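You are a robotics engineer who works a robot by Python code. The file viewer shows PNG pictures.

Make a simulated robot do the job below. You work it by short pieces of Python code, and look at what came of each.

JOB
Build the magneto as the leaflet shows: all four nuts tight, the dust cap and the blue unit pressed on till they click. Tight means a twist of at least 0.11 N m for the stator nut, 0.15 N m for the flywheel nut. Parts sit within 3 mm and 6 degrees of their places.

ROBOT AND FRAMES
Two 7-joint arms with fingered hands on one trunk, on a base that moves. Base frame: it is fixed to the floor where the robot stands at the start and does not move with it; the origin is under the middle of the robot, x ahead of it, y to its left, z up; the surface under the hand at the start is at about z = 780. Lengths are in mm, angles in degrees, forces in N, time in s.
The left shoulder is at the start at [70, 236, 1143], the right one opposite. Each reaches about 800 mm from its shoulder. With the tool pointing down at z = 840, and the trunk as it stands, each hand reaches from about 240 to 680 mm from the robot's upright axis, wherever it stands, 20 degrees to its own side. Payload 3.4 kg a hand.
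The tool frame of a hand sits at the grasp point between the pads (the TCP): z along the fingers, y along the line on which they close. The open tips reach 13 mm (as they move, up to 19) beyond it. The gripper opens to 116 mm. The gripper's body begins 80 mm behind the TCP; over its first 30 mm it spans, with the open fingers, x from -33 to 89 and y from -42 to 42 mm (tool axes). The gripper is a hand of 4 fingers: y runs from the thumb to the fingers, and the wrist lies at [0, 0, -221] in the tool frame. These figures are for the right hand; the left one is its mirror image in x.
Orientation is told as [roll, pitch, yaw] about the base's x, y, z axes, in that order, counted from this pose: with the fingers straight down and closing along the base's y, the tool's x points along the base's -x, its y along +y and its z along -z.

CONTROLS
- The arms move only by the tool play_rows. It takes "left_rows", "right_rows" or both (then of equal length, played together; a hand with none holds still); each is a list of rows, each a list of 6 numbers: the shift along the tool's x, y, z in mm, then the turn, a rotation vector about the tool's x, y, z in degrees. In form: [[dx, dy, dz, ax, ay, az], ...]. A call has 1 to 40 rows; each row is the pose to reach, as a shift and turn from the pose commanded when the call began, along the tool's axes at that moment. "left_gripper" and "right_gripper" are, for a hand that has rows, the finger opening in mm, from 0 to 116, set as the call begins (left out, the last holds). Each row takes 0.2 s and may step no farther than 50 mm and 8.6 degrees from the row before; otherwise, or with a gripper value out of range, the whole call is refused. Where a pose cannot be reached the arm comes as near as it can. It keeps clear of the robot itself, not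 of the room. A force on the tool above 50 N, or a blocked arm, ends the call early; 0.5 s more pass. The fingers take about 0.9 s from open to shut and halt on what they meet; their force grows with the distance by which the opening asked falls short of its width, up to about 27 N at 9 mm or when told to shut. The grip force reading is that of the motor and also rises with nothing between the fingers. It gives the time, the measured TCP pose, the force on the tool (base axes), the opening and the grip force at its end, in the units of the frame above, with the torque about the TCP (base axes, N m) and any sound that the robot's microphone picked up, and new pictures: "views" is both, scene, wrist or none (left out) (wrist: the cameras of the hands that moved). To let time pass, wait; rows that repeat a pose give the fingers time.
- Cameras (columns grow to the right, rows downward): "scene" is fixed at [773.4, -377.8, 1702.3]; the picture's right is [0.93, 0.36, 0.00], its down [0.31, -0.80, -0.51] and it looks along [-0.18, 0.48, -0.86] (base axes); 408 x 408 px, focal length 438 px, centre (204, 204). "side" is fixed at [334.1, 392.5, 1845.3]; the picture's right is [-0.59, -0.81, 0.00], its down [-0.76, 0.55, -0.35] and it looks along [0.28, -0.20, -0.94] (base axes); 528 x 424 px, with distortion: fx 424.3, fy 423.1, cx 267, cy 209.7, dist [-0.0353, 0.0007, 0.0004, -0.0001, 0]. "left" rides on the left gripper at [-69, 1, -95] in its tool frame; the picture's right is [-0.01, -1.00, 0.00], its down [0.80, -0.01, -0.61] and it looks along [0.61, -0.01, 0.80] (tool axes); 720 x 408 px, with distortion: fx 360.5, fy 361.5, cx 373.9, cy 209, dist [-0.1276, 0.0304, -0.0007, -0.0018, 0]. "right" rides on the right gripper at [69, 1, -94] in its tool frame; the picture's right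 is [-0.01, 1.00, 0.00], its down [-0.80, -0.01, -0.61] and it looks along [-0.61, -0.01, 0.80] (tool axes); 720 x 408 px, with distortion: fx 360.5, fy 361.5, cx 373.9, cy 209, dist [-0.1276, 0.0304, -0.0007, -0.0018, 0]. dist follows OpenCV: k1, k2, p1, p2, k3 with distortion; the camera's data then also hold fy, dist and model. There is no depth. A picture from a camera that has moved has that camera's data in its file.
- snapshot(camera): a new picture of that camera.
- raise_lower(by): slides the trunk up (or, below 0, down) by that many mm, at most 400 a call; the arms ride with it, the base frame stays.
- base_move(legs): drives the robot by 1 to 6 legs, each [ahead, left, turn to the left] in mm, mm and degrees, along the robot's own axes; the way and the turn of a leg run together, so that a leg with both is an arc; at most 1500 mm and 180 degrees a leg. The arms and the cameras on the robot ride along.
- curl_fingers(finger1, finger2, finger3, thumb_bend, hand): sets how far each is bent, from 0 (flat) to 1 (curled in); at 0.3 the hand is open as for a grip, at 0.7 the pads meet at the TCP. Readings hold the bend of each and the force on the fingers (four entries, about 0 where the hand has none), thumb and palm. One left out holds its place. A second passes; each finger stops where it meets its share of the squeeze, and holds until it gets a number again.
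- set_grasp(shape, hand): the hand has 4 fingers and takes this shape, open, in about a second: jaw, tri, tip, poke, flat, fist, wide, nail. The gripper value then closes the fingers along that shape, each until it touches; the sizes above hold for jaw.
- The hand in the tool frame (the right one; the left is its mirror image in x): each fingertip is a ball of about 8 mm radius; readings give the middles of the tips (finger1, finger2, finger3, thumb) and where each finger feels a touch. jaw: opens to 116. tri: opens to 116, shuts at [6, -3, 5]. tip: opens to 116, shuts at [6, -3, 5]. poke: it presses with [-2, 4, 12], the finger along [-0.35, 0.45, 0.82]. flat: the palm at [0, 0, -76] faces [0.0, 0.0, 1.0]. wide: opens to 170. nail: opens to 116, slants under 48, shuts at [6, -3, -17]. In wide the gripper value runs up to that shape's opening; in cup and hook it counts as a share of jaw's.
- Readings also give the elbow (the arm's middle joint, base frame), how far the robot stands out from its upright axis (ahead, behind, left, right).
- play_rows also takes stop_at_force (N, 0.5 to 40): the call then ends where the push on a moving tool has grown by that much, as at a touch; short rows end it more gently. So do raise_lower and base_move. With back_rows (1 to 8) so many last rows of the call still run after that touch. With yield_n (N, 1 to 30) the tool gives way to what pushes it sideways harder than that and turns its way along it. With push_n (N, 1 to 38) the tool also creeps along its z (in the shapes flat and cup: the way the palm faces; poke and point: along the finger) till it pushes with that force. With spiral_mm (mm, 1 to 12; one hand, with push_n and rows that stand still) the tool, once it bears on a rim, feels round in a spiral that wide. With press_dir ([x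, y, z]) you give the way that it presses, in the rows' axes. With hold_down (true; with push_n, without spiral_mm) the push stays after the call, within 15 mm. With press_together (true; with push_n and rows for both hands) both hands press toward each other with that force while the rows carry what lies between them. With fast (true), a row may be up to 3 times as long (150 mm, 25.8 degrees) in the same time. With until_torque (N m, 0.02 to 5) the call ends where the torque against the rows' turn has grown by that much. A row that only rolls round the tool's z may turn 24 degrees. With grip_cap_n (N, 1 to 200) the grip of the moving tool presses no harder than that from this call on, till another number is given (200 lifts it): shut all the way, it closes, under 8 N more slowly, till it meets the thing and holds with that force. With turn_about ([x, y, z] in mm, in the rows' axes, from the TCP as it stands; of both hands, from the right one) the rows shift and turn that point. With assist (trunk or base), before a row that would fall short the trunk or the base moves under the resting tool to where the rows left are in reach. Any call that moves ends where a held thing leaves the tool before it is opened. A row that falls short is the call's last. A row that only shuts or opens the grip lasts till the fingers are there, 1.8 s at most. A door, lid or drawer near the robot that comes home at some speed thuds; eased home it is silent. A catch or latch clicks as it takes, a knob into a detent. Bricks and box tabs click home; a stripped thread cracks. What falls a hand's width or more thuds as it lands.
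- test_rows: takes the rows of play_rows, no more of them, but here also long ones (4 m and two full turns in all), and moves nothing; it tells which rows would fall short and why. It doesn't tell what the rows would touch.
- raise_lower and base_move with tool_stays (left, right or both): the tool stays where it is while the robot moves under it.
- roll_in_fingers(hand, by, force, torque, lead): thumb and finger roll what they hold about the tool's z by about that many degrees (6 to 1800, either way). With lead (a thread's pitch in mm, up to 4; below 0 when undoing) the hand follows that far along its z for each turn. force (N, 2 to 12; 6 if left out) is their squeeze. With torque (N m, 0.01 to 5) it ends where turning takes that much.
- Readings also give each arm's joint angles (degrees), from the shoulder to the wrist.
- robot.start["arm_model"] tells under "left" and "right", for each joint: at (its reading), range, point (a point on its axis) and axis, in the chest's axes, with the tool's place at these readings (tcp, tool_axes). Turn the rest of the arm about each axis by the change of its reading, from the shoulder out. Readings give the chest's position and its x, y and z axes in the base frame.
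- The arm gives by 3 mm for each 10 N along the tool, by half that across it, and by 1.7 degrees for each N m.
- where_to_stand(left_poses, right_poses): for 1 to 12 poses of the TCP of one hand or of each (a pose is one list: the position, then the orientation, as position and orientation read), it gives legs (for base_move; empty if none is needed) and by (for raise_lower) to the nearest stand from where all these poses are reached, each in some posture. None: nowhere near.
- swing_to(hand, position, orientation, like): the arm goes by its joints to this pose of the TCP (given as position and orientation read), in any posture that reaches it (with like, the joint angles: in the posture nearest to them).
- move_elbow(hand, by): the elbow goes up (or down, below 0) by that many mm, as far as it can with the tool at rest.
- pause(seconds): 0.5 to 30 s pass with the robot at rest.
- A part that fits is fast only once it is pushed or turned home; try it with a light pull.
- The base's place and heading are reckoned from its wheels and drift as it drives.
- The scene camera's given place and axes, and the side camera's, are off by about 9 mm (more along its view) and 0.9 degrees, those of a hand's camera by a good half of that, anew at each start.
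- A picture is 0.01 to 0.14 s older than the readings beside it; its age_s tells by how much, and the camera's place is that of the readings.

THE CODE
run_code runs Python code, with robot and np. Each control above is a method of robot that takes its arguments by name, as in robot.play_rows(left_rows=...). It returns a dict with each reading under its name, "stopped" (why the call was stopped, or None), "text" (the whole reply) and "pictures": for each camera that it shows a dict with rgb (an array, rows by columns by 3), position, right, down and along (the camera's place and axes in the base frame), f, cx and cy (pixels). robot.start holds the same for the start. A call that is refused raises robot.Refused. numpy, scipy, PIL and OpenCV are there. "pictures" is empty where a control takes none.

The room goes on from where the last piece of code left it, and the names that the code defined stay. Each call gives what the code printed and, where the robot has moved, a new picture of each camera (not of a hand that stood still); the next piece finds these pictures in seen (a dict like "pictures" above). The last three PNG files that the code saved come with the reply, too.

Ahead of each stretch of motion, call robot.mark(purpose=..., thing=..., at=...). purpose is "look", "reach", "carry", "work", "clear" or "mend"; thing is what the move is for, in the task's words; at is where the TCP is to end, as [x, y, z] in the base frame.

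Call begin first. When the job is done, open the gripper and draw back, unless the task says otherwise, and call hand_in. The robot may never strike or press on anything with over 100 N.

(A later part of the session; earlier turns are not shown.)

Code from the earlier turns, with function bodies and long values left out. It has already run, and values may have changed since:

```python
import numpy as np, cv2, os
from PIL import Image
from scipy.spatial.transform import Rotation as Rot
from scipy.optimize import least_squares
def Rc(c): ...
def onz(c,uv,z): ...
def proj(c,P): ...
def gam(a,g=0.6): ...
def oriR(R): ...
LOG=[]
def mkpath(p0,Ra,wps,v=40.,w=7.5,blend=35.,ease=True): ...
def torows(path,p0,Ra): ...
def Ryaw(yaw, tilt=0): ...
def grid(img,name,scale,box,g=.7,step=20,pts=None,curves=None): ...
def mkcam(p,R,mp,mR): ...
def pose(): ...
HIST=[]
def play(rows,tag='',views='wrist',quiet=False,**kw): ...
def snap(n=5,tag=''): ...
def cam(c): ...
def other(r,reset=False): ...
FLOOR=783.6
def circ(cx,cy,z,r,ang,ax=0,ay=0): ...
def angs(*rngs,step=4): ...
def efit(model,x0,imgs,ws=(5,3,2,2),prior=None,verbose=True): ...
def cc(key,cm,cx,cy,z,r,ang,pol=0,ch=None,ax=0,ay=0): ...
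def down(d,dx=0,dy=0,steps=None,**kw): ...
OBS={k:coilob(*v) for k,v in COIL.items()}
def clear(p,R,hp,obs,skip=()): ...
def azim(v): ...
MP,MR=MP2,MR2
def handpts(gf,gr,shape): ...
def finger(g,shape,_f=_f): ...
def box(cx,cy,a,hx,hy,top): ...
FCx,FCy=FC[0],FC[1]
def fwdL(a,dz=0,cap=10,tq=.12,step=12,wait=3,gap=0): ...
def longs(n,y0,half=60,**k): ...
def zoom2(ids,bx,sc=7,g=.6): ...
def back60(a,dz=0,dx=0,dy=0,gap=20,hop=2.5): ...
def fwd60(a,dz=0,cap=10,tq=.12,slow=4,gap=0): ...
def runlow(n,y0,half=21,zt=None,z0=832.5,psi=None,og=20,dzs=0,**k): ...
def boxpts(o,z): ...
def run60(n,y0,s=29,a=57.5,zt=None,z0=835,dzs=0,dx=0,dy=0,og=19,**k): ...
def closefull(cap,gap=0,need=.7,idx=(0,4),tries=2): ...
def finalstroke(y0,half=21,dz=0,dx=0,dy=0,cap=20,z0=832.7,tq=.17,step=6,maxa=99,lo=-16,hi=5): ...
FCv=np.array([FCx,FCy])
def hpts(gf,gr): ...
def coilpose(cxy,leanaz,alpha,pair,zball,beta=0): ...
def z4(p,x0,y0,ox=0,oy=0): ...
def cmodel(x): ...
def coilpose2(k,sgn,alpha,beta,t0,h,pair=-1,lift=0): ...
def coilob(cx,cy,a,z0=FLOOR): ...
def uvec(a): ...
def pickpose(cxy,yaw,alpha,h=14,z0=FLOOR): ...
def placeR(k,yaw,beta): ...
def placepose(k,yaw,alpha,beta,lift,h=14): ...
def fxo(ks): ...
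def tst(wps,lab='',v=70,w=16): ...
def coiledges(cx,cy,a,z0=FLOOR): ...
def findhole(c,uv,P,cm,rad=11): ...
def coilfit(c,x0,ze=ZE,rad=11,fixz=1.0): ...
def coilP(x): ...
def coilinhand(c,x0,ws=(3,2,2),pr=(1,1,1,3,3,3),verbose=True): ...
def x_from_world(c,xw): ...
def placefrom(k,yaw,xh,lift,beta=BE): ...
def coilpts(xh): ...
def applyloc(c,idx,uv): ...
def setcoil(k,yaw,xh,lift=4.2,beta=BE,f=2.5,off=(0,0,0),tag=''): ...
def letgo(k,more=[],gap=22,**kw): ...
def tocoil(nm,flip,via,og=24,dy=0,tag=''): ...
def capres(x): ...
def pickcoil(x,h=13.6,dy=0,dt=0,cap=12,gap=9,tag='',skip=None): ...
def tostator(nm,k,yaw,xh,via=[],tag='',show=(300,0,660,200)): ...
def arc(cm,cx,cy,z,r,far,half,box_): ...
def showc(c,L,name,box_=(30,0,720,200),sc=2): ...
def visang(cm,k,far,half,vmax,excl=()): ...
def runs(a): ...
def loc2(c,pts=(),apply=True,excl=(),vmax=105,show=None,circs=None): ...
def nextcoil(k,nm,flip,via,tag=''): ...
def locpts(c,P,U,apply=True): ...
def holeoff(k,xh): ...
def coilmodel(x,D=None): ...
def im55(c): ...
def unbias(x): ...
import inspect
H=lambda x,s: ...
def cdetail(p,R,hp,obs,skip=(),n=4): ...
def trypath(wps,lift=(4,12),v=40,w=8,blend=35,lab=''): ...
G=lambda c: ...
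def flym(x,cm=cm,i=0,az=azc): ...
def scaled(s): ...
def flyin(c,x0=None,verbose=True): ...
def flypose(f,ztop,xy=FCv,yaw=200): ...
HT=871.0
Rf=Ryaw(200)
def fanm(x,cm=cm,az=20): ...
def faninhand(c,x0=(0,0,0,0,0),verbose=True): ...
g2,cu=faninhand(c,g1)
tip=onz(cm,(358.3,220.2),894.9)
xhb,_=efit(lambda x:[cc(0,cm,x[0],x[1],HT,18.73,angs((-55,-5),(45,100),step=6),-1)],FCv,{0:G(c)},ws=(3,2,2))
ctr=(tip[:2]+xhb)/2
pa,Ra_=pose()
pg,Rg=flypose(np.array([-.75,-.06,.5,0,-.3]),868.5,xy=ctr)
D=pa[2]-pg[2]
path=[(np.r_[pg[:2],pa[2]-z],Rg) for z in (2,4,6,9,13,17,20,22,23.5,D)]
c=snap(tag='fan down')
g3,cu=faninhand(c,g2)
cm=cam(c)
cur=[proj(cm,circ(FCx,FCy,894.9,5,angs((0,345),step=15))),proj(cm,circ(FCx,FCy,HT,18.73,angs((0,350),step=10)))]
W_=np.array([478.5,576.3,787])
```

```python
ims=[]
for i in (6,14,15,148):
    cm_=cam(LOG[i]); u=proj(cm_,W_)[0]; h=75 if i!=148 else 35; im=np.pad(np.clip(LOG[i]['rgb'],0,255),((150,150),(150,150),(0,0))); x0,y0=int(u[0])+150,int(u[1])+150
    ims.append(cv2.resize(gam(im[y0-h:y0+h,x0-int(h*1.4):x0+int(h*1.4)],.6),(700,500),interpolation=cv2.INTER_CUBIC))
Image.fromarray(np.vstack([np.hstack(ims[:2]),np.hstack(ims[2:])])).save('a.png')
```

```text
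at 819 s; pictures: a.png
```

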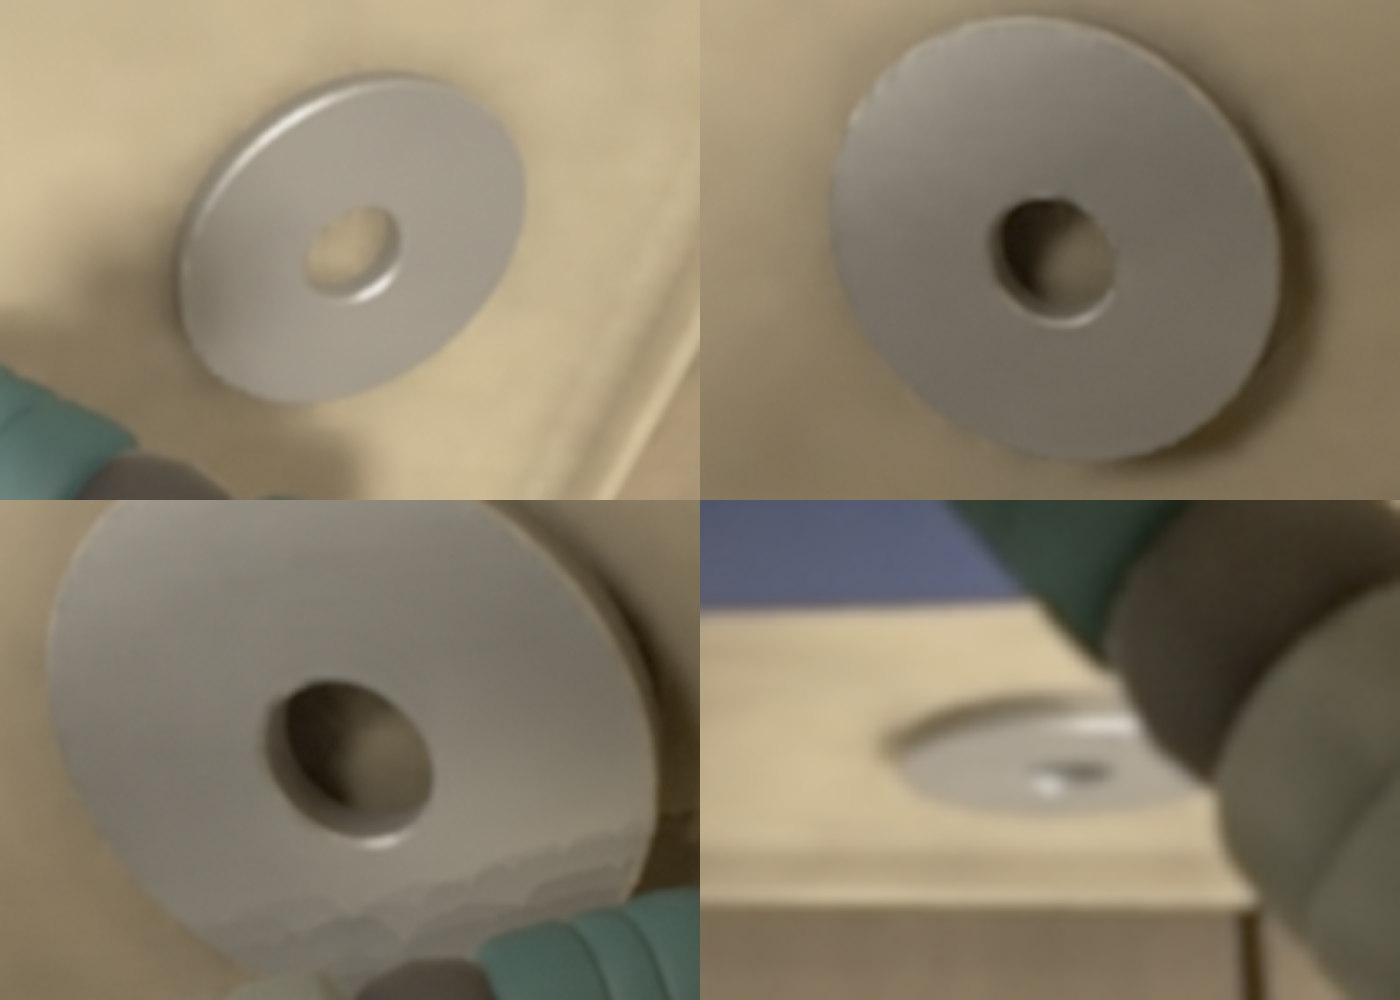

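```python
V=[6,7,14,15,148,169]; cms={i:cam(LOG[i]) for i in V}; 
def wm(x):
    o=[]
    for i in (6,14,15):
        az=azim(W_-cms[i]['position'])
        def vis(a,z,r_):
            u=proj(cms[i],circ(x0w[0],x0w[1],z,r_,a)); return a[(u[:,0]>5)&(u[:,0]<714)&(u[:,1]>5)&(u[:,1]<(400 if i!=15 else 165))]
        o+=[cc(i,cms[i],x[0],x[1],x[2],x[3],vis(angs((az-70,az+70),step=6),787,24.5),0),cc(i,cms[i],x[0],x[1],x[2],x[4],angs((az+110,az+250),step=14),0),
            cc(i,cms[i],x[0],x[1],x[5],x[4],angs((az-45,az+45),step=11),0),cc(i,cms[i],x[0],x[1],x[5],x[3],vis(angs((az+130,az+230),step=6),785,24.5),0)]
    return o
x0w=np.array([478.5,576.3,787.5,24.5,6.6,785])
xw,cu=efit(wm,x0w,{i:G(LOG[i]) for i in V},ws=(3,2,2))
ims=[]
for i in (6,14,15,148):
    cm_=cms[i]; u=proj(cm_,W_)[0]; h=75 if i!=148 else 35; w_=int(h*1.4); im=np.pad(np.clip(LOG[i]['rgb'],0,255),((150,150),(150,150),(0,0))); x0,y0=int(u[0])+150,int(u[1])+150
    a=np.ascontiguousarray(cv2.resize(gam(im[y0-h:y0+h,x0-w_:x0+w_],.6),(700,500),interpolation=cv2.INTER_CUBIC)); s=250/h
    for z_,r_,col in ((xw[2],xw[3],(0,255,0)),(xw[2],xw[4],(0,255,0)),(xw[5],xw[3],(255,0,0)),(xw[5],xw[4],(255,0,0)),(FLOOR,xw[3],(0,0,255))):
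        for q in (proj(cm_,circ(xw[0],xw[1],z_,r_,angs((0,355),step=8 if r_>10 else 24)))+150-[x0-w_,y0-h]+.5)*s-.5: cv2.circle(a,(int(round(q[0])),int(round(q[1]))),1,col,-1)
    ims.append(a)
Image.fromarray(np.vstack([np.hstack(ims[:2]),np.hstack(ims[2:])])).save('a.png')
```

```text
fit [478.69 576.1  786.27  24.62   5.83 784.97] | rms [(20, 0.21), (8, 0.6), (5, 1.02), (17, 0.23), (21, 0.45), (9, 0.43), (6, 0.49), (5, 0.81), (9, 0.81), (11, 0.59), (7, 0.19), (9, 0.87)]
at 819 s; pictures: a.png
```

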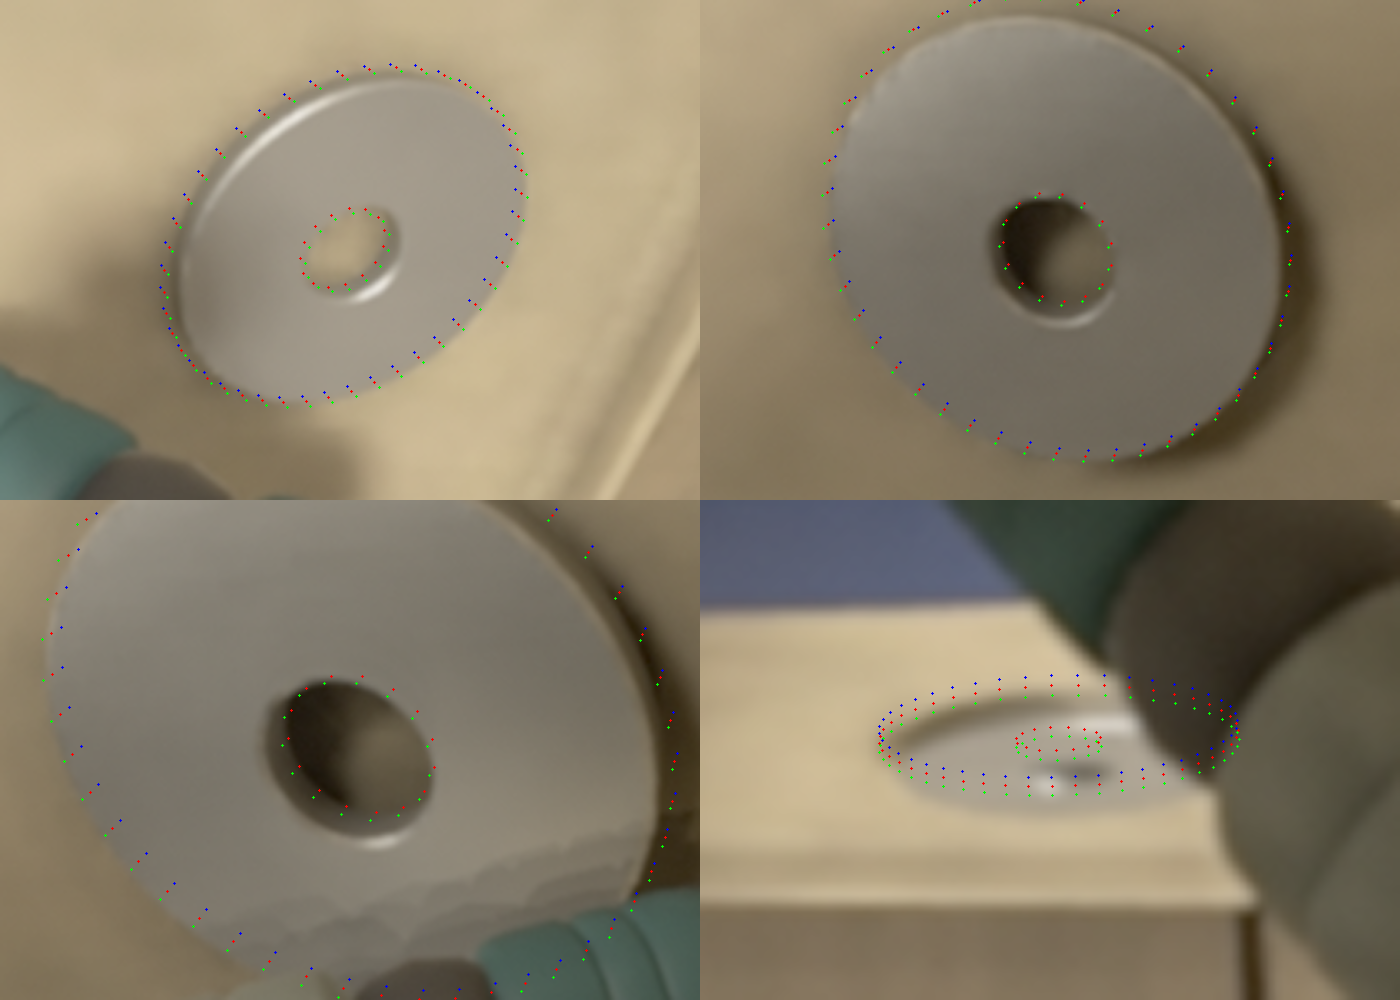

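```python
pk={6:(353,254),14:(352,261.5),15:(349,263.5),148:(369,274)}; uvw={}
for i,q in pk.items():
    u=proj(cms[i],W_)[0]; h=75 if i!=148 else 35; w_=int(h*1.4); s=250/h; uvw[i]=(np.array(q)+.5)/s-.5+[int(u[0])-w_,int(u[1])-h]
rr=least_squares(lambda x:np.concatenate([proj(cms[i],x)[0]-uvw[i] for i in pk]),W_); print(rr.x,rr.fun.round(1))
xw=np.r_[rr.x,23.2,6.3,rr.x[2]-3]
def showw(xw):
  ims=[]
  for i in (6,14,15,148):
    cm_=cms[i]; u=proj(cm_,W_)[0]; h=75 if i!=148 else 35; w_=int(h*1.4); im=np.pad(np.clip(LOG[i]['rgb'],0,255),((150,150),(150,150),(0,0))); x0,y0=int(u[0])+150,int(u[1])+150
    a=np.ascontiguousarray(cv2.resize(gam(im[y0-h:y0+h,x0-w_:x0+w_],.6),(700,500),interpolation=cv2.INTER_CUBIC)); s=250/h; d=uvw[i]-proj(cm_,xw[:3])[0]
    for z_,r_,col in ((xw[2],xw[3],(0,255,0)),(xw[2],xw[4],(0,255,0)),(xw[5],xw[3],(255,0,0)),(xw[5],xw[4],(255,0,0)),(FLOOR,xw[3],(0,0,255))):
        for q in (proj(cm_,circ(xw[0],xw[1],z_,r_,angs((0,355),step=8 if r_>10 else 24)))+d+150-[x0-w_,y0-h]+.5)*s-.5: cv2.circle(a,(int(round(q[0])),int(round(q[1]))),1,col,-1)
    ims.append(a)
  Image.fromarray(np.vstack([np.hstack(ims[:2]),np.hstack(ims[2:])])).save('a.png')
showw(xw)
```

```text
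[478.71 576.2  788.19] [ 0.4  1.6 -0.5 -1.2 -0.3  0.  -1.5 -1.7]
at 819 s; pictures: a.png
```

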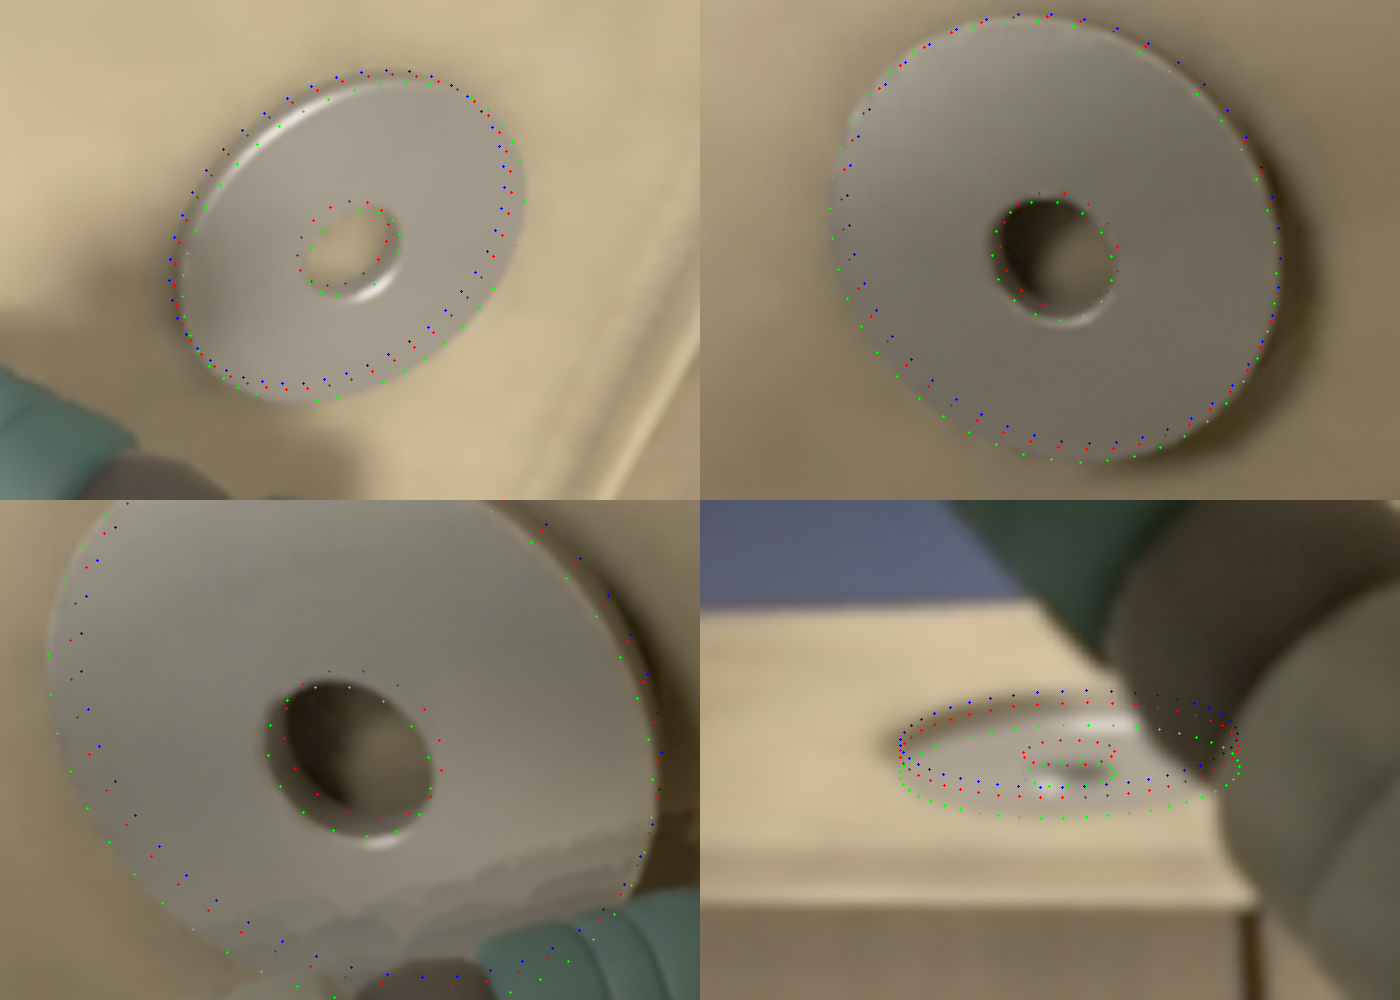

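```python
WS=np.array([478.7,576.2]); OBS['wash']=[('c',*WS,23.3,788.2)]
OBS['fan']=[('c',FCx,FCy,75.3,HT-15.6),('c',FCx,FCy,24.9,HT-.5)]
OBS['blades']=[box(*(FCv+61*uvec(a)[:2]),a,14,9,HT-1.5) for a in range(0,360,15)]
pa,Ra_=pose()
pre=[(pa,Ra_),(pa+[0,0,1],Ra_),(pa+[0,0,7],Ra_),(pa+[0,0,20],Ra_)]
wps=[(pa+[0,0,55],Rf),(np.array([660,170,905.]),Rf),(np.r_[WS+[22,-45],848],Rf),(np.r_[WS,820],Rf)]
path=pre+mkpath(pre[-1][0],Ra_,wps,v=44,w=8,blend=25)
print([clear(p_,R_,hpts([45],[45]),OBS,skip=('blades',))[0] for p_,R_ in path]); rows=torows(path,pa,Ra_)
t=robot.test_rows(left_rows=rows)['text']; print(t[:200]); assert 'every row' in t
robot.mark(purpose='reach',thing='washer',at=[479,576,776])
r=play(rows,left_gripper=45,tag='to washer')
r=other(robot.set_grasp(shape='nail',hand='left'))
c=snap(tag='over washer'); cm=cam(c)
def washm(x,cm=cm,az=20):
    return [cc(0,cm,x[0],x[1],x[2],23.3,angs((az-100,az+100),step=6),0),cc(0,cm,x[0],x[1],x[2],6.5,angs((az+100,az+260),step=12),0)]
xw2,cu=efit(washm,[*WS,788.2],{0:G(c)},ws=(4,3,2),prior=lambda x:[(x[2]-788.2)*1])
grid(c['rgb'],'a.png',6,(260,70,470,240),curves=cu,g=.7,step=10)
```

```text
[0.3, 1.3, 2.5, 10.2, 21.0, 20.1, 24.5, 47.9, 56.1, 83.7, 100.1, 96.4, 94.0, 87.9, 71.0, 65.3, 59.0, 42.9, 39.1, 30.9, 39.0, 36.0, 22.7, 16.7]
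every row is in reach
left fingertips at the last pose, as now bent (base frame): [[468.0, 548.0, 815.0], [503.0, 562.0, 815.0], [488.0, 604.0, 814.0], [452.0, 593.0, 815.0]]
rows 24 innov [-0.6  -0.   -1.57] [-0.28  0.29 -0.06]
t 825.4 stopped: None
  pos [478.5, 576.1, 818.2] [0.2, -0.4, -160.1] est [478.4  576.2  819.22] [   0.08   -0.18 -160.03]
  F [-0.9, 0.1, 0.5] M [0.02, 0.01, 0.01] gap 45.4 grip 0.0 ff [0.1, 0.0, 0.1, 0.0, 0.0, 0.1]
  tips [[-18.7, 30.2, 4.6], [19.3, 29.6, 3.7], [19.0, -30.0, 4.5], [-18.2, -30.9, 4.0]] bend [0.55, 0.55, 0.55, 0.54]
  q [-55.5, 31.9, 87.1, 74.2, 57.7, -97.1, -108.6] elbow [256.6, 371.4, 1023.7] chest z 1145.2
t 826.3 stopped: None
  pos [478.4, 576.3, 818.2] [0.1, -0.4, -160.1] est [478.4  576.2  819.22] [   0.08   -0.18 -160.03]
  F [-0.2, -0.8, -0.4] M [-0.02, 0.02, 0.0] gap 115.5 grip 0.0 ff [0.1, 0.0, 0.0, 0.1, 0.1, 0.1]
  tips [[-19.3, 65.7, 5.3], [18.8, 65.1, 4.9], [19.0, -65.3, 5.3], [-18.0, -64.4, 4.6]] bend [0.31, 0.31, 0.31, 0.3]
  q [-55.6, 31.9, 87.1, 74.3, 57.6, -97.0, -108.5] elbow [253.8, 366.6, 1019.3] chest z 1145.2
LOG 187 over washer
fit [478.49 575.54 787.66] | rms [(34, 0.15), (14, 0.18)]
at 826 s; pictures: scene, left, side, a.png
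```

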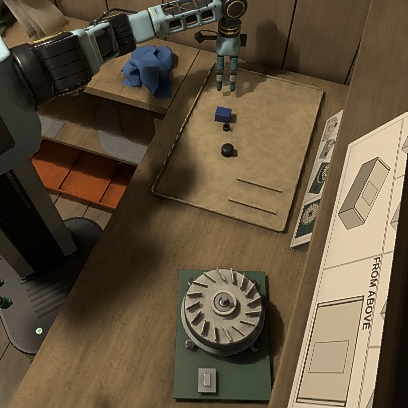

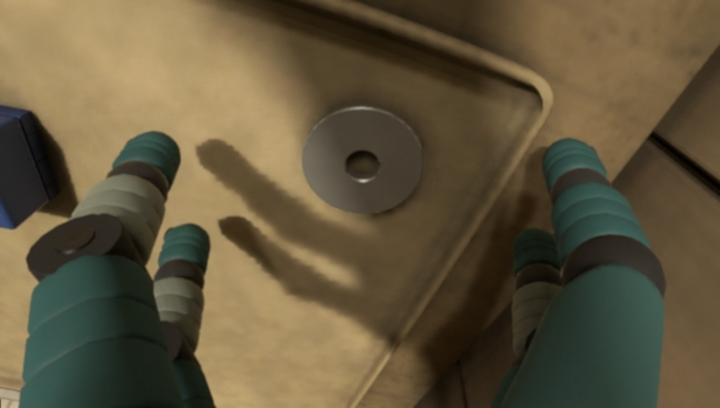

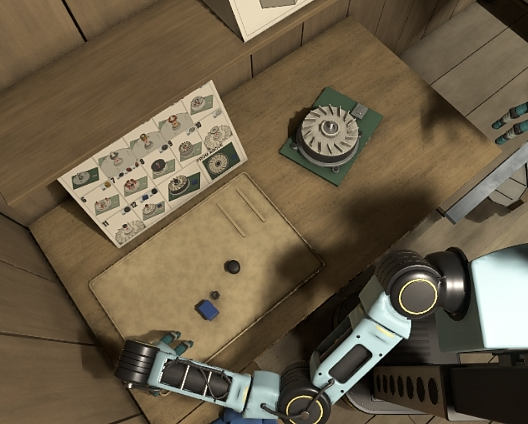

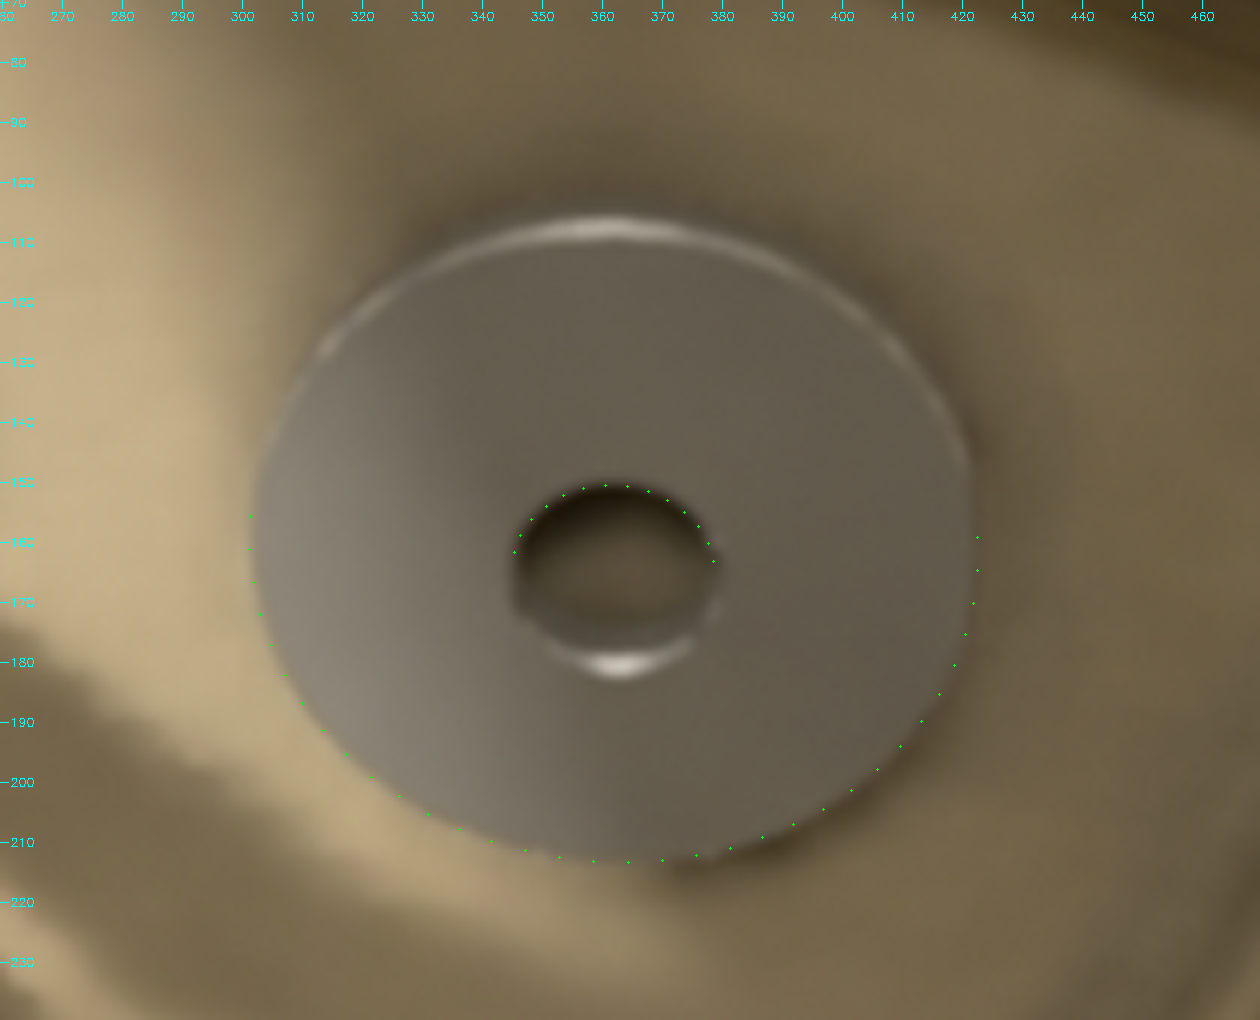

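```python
WS=np.array([478.4,575.5]); pa,Ra_=pose(); pg=np.r_[WS,775.0]-Rf@[.2,0,0]; print(pg-pa)
path=[(np.r_[pg[:2],z],Rf) for z in (816,810,801,792,786,782.5)]
print([clear(p_,R_,handpts([38],[38],'nail'),OBS) for p_,R_ in path+[(pg+[0,0,1.5],Rf)]])
r=play(torows(path,pa,Ra_),left_gripper=38,stop_at_force=3,tag='round washer')
c=snap(tag='round washer'); cm=cam(c)
def washinhand(c,x0=(0,0,5,0,0),verbose=True,pz=None):
    cm=mkcam(np.zeros(3),Ryaw(180),MP,MR)
    def m(x):
        Rt=Rot.from_rotvec(np.radians([x[3],x[4],0])).as_matrix()
        def cz(c0,r_,a,pol): 
            a=np.radians(a); P=lambda r2:c0+np.c_[r2*np.cos(a),r2*np.sin(a),0*a]@Rt.T; return (0,proj(cm,P(r_)),proj(cm,P(r_+.3)),pol,None)
        return [cz(x[:3],23.3,angs((-28,28),step=4),0),cz(x[:3],6.5,angs((100,260),step=12),0),cz(x[:3],23.3,angs((66,100),step=4),0),cz(x[:3],23.3,angs((-100,-66),step=4),0),cz(x[:3],22.6,angs((160,200),step=5),-1)]
    return efit(m,np.array(x0,float),{0:G(c)},ws=(4,3,2,2),verbose=verbose,prior=lambda x:x[3:5]*.3)
w0,cu=washinhand(c,(0,0,787.7-c['pe'][2],0,0)); grid(c['rgb'],'a.png',5,(230,110,490,330),curves=cu,g=.7,step=10)
```

```text
[ -0.19  -0.77 -44.22]
[(34.2, 'rim'), (28.9, 'rim'), (21.5, 'rim'), (13.5, 'wash'), (8.3, 'wash'), (5.5, 'wash'), (1.8, 'wash')]
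rows 6 innov [0.23 0.22 0.23] [-0.01 -0.06 -0.09]
t 828.4 stopped: None
  pos [478.0, 575.6, 782.8] [0.0, 0.0, -160.1] est [478.29 575.5  782.58] [   0.01    0.02 -160.03]
  F [-0.8, 1.1, 0.3] M [-0.01, 0.03, 0.02] gap 37.5 grip 0.0 ff [0.1, 0.1, 0.1, 0.0, 0.1, 0.0]
  tips [[-18.9, 25.2, -16.0], [19.0, 25.6, -17.1], [18.7, -26.1, -16.0], [-19.4, -26.4, -15.9]] bend [0.61, 0.61, 0.61, 0.48]
  q [-52.8, 30.9, 83.1, 71.6, 56.0, -92.1, -109.7] elbow [258.4, 361.5, 1009.6] chest z 1145.2
LOG 188 round washer
fit [-0.62  0.38  5.89 -0.16  0.37] | rms [(15, 0.07), (14, 0.09), (8, 0.13), (8, 0.37)]
at 828 s; pictures: scene, left, side, a.png
```

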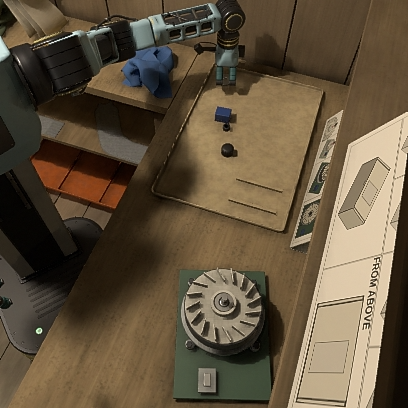

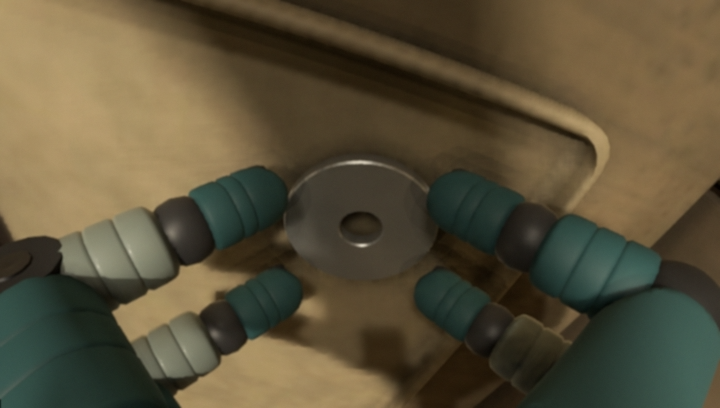

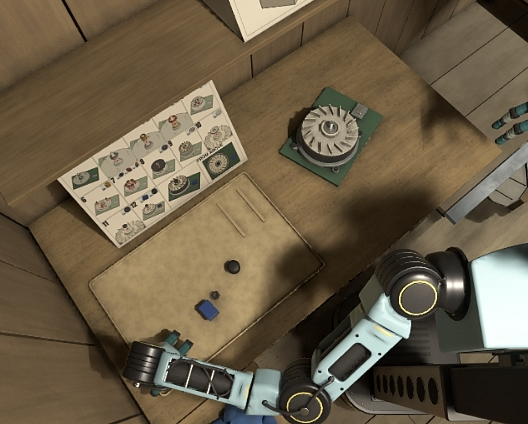

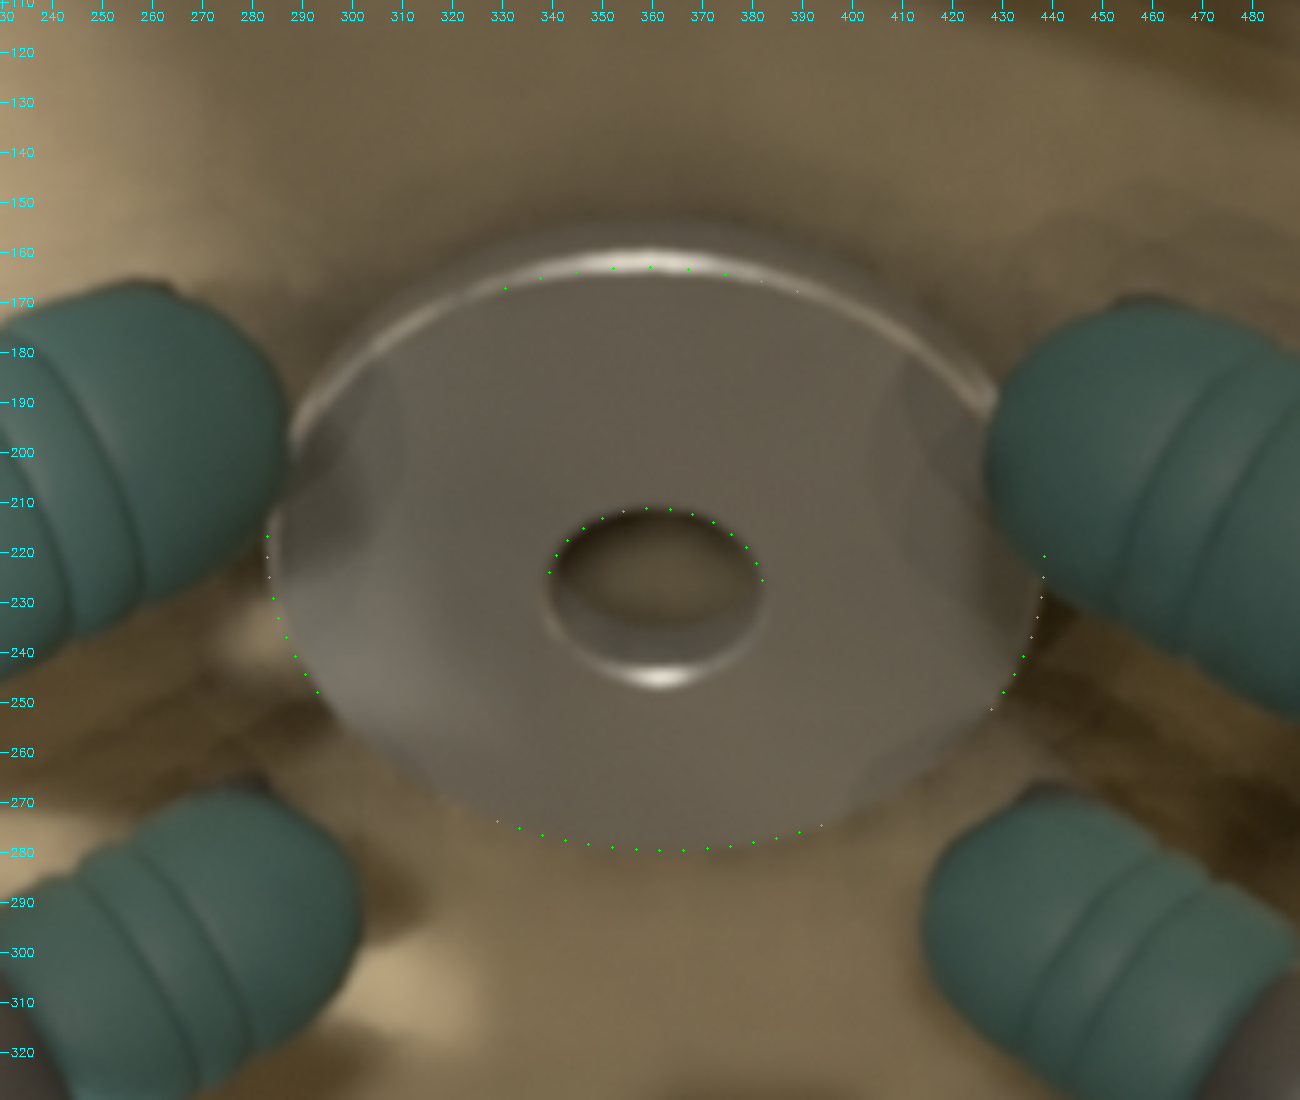

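```python
pa,Ra_=pose(); dxy=Ra_@[-.5,-.2,0]
r=down(7.6,dxy[0],dxy[1],steps=[2.5,2,1.2,1,.9],stop_at_force=5,tag='nails on tray')
r=play([[0]*6]*3,push_n=7,tag='press nails')
r=play([[0]*6]*4,push_n=7,left_gripper=0,grip_cap_n=11,tag='shut washer')
c=snap(tag='washer gripped'); w1,cu=washinhand(c,(0,0,13.5,0,0)); grid(c['rgb'],'a.png',5,(230,140,490,350),curves=cu,g=.7,step=10)
```

```text
rows 5 innov [-0.13  0.27  1.91] [ 0.1  -0.01 -0.05]
t 829.9 stopped: None
  pos [477.0, 575.2, 776.4] [0.0, 0.0, -160.1] est [477.72 575.59 775.45] [  -0.01    0.03 -160.04]
  F [-1.2, 0.3, 4.2] M [0.02, 0.06, 0.0] gap 36.7 grip 0.1 ff [0.7, 0.3, 0.6, 0.0, 2.2, 0.0]
  tips [[-19.1, 25.3, -17.2], [19.0, 25.6, -17.1], [18.9, -25.6, -17.1], [-19.4, -25.1, -17.3]] bend [0.61, 0.61, 0.61, 0.48]
  q [-52.3, 30.9, 82.4, 70.8, 55.7, -91.2, -110.0] elbow [258.4, 361.3, 1009.1] chest z 1145.3
  * left_touch [[-19.0, 24.3, -7.7], None, [18.1, -24.1, -6.6], [-18.9, -24.9, -6.9]]
rows 3 innov [-0.08  0.12  1.43] [ 0.17  0.04 -0.05]
t 830.6 stopped: None
  pos [477.0, 575.1, 776.4] [-0.1, 0.0, -160.1] est [477.63 575.71 776.88] [  -0.19    0.05 -160.1 ]
  F [-0.7, 0.8, 6.7] M [0.06, 0.1, -0.03] gap 36.7 grip 0.0 ff [1.7, 0.0, 1.8, 0.0, 3.6, 0.0]
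  tips [[-19.3, 25.5, -16.3], [19.2, 24.8, -16.7], [18.0, -26.5, -16.7], [-18.4, -26.4, -15.7]] bend [0.61, 0.61, 0.61, 0.48]
  q [-52.3, 31.0, 82.3, 70.7, 55.7, -91.2, -110.0] elbow [256.2, 363.1, 1009.9] chest z 1145.2
  * left_mean force [-0.23, 0.63, 5.85]
  * left_touch [[-19.4, 24.8, -7.5], None, [17.1, -24.3, -7.8], [-17.9, -25.1, -7.0]]
  * right_mean force [-0.26, 0.07, -0.06]
rows 4 innov [ 0.72 -0.07 -1.91] [-0.1  -0.11  0.1 ]
t 831.9 stopped: None
  pos [478.4, 575.3, 774.8] [0.0, 0.1, -160.1] est [478.36 575.64 774.98] [  -0.06    0.13 -160.  ]
  F [-0.2, 1.7, 4.7] M [0.02, 0.01, -0.01] gap 25.9 grip 4.7 ff [3.8, 3.9, 4.3, 0.0, 4.7, 0.0]
  tips [[-19.5, 20.1, -18.0], [19.3, 19.8, -18.2], [18.5, -20.0, -18.1], [-18.7, -20.8, -18.7]] bend [0.66, 0.66, 0.66, 0.48]
  q [-52.2, 31.0, 82.3, 70.6, 55.7, -91.0, -110.0] elbow [258.1, 361.6, 1008.7] chest z 1145.1
  * left_mean force [-0.42, 0.25, 5.19]
  * left_touch [[-15.1, 16.8, -12.0], [15.0, 17.0, -11.8], [14.9, -17.8, -12.3], [-15.1, -17.6, -11.4]]
  * right_mean force [0.12, 0.02, -0.05]
LOG 189 washer gripped
fit [-0.32 -0.04 12.97 -0.27  0.19] | rms [(15, 0.22), (14, 0.08), (8, 0.21), (8, 0.1)]
at 832 s; pictures: scene, left, side, a.png
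```

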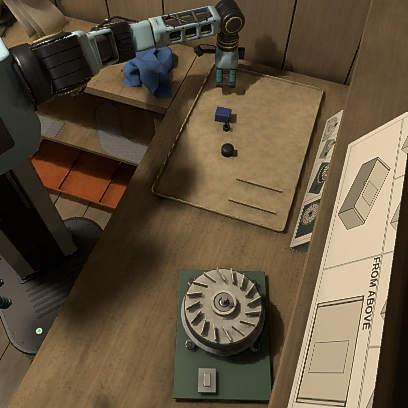

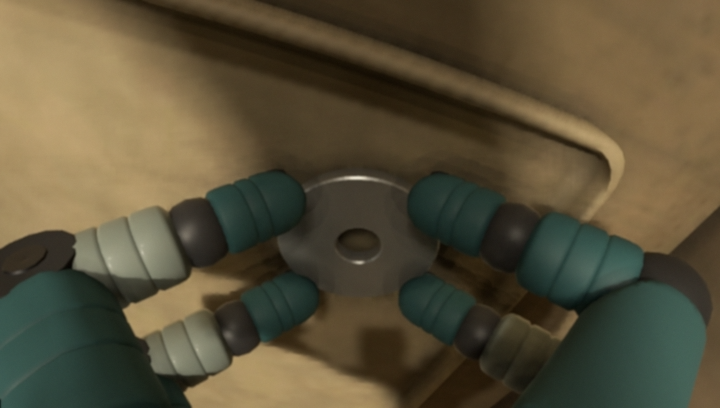

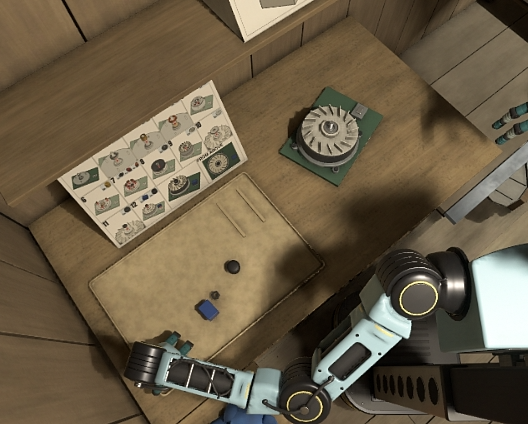

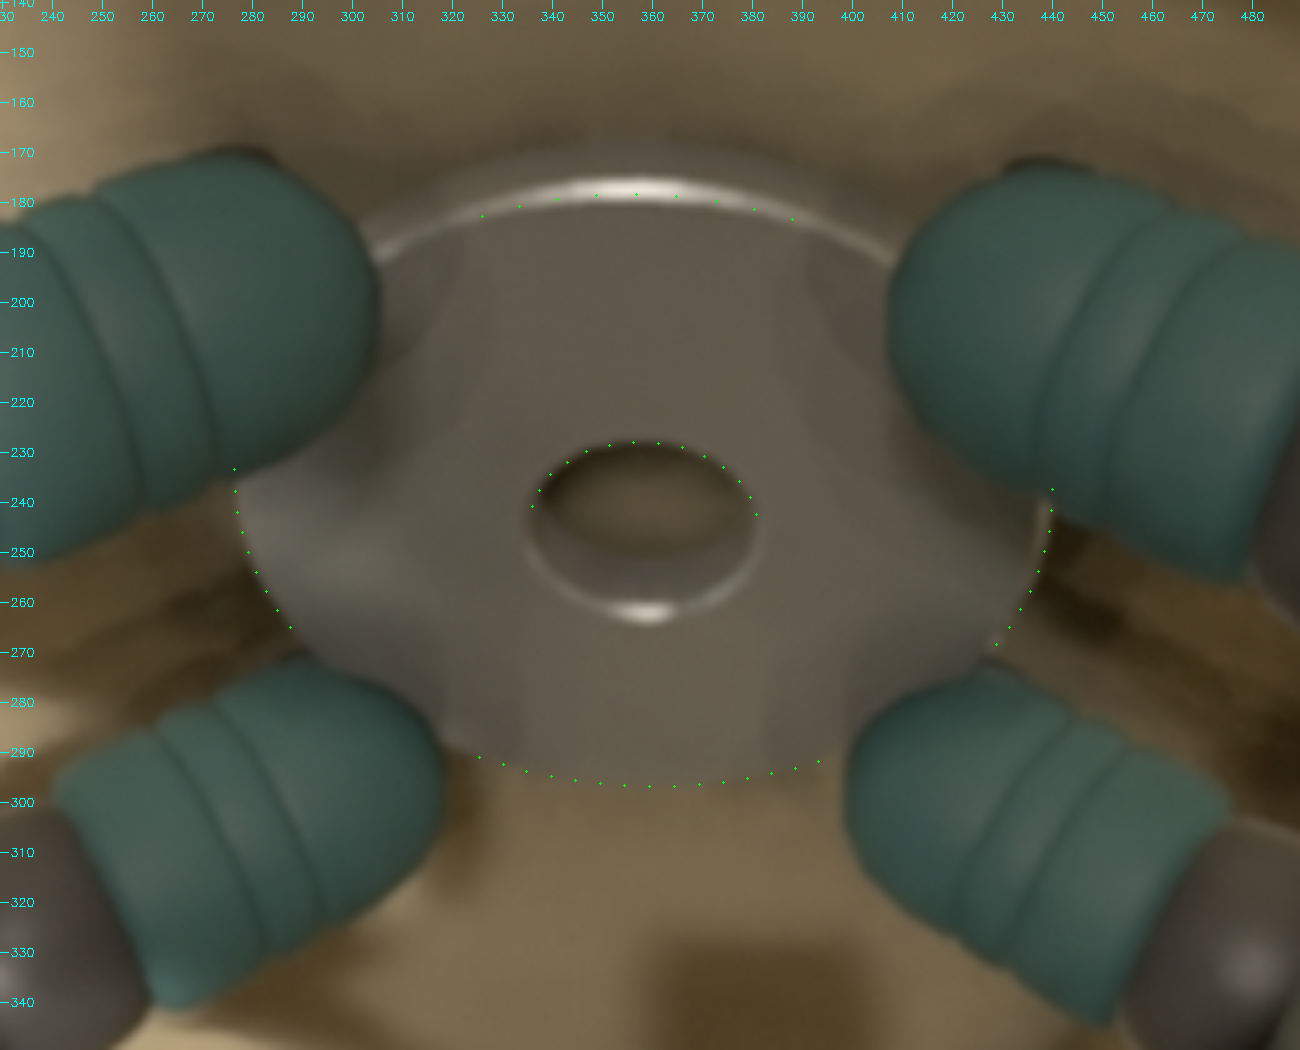

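```python
robot.mark(purpose='carry',thing='washer',at=[717,-94,863])
pa,Ra_=pose(); r=play(torows([(pa+[0,0,h],Rf) for h in (2.5,6,10)],pa,Ra_),tag='lift washer')
c=snap(n=3,tag='washer lifted'); w2,cu=washinhand(c,w1); grid(c['rgb'],'a.png',5,(230,140,490,350),curves=cu,g=.7,step=10)
```

```text
rows 3 innov [-0.06 -0.05 -2.02] [-0.01 -0.02 -0.02]
t 833.0 stopped: None
  pos [478.3, 575.7, 782.3] [0.1, 0.0, -160.1] est [478.33 575.61 783.97] [   0.01    0.01 -160.01]
  F [0.1, -0.8, 0.1] M [0.01, 0.02, 0.01] gap 25.8 grip 10.9 ff [5.6, 5.4, 5.7, 0.1, 5.2, 0.0]
  tips [[-19.5, 20.1, -18.0], [19.3, 19.8, -18.2], [18.5, -20.0, -18.1], [-19.2, -19.8, -17.6]] bend [0.66, 0.67, 0.66, 0.48]
  q [-52.9, 30.8, 83.2, 71.9, 56.1, -92.2, -109.6] elbow [255.7, 362.1, 1008.7] chest z 1145.8
  * left_touch [[-14.1, 18.5, -8.7], [13.7, 18.1, -9.0], [14.1, -17.9, -8.4], [-14.3, -18.3, -9.6]]
LOG 190 washer lifted
fit [-0.03 -0.15 11.34  0.05  0.36] | rms [(15, 0.12), (12, 0.31), (7, 0.35), (7, 0.22)]
at 833 s; pictures: scene, left, side, a.png
```

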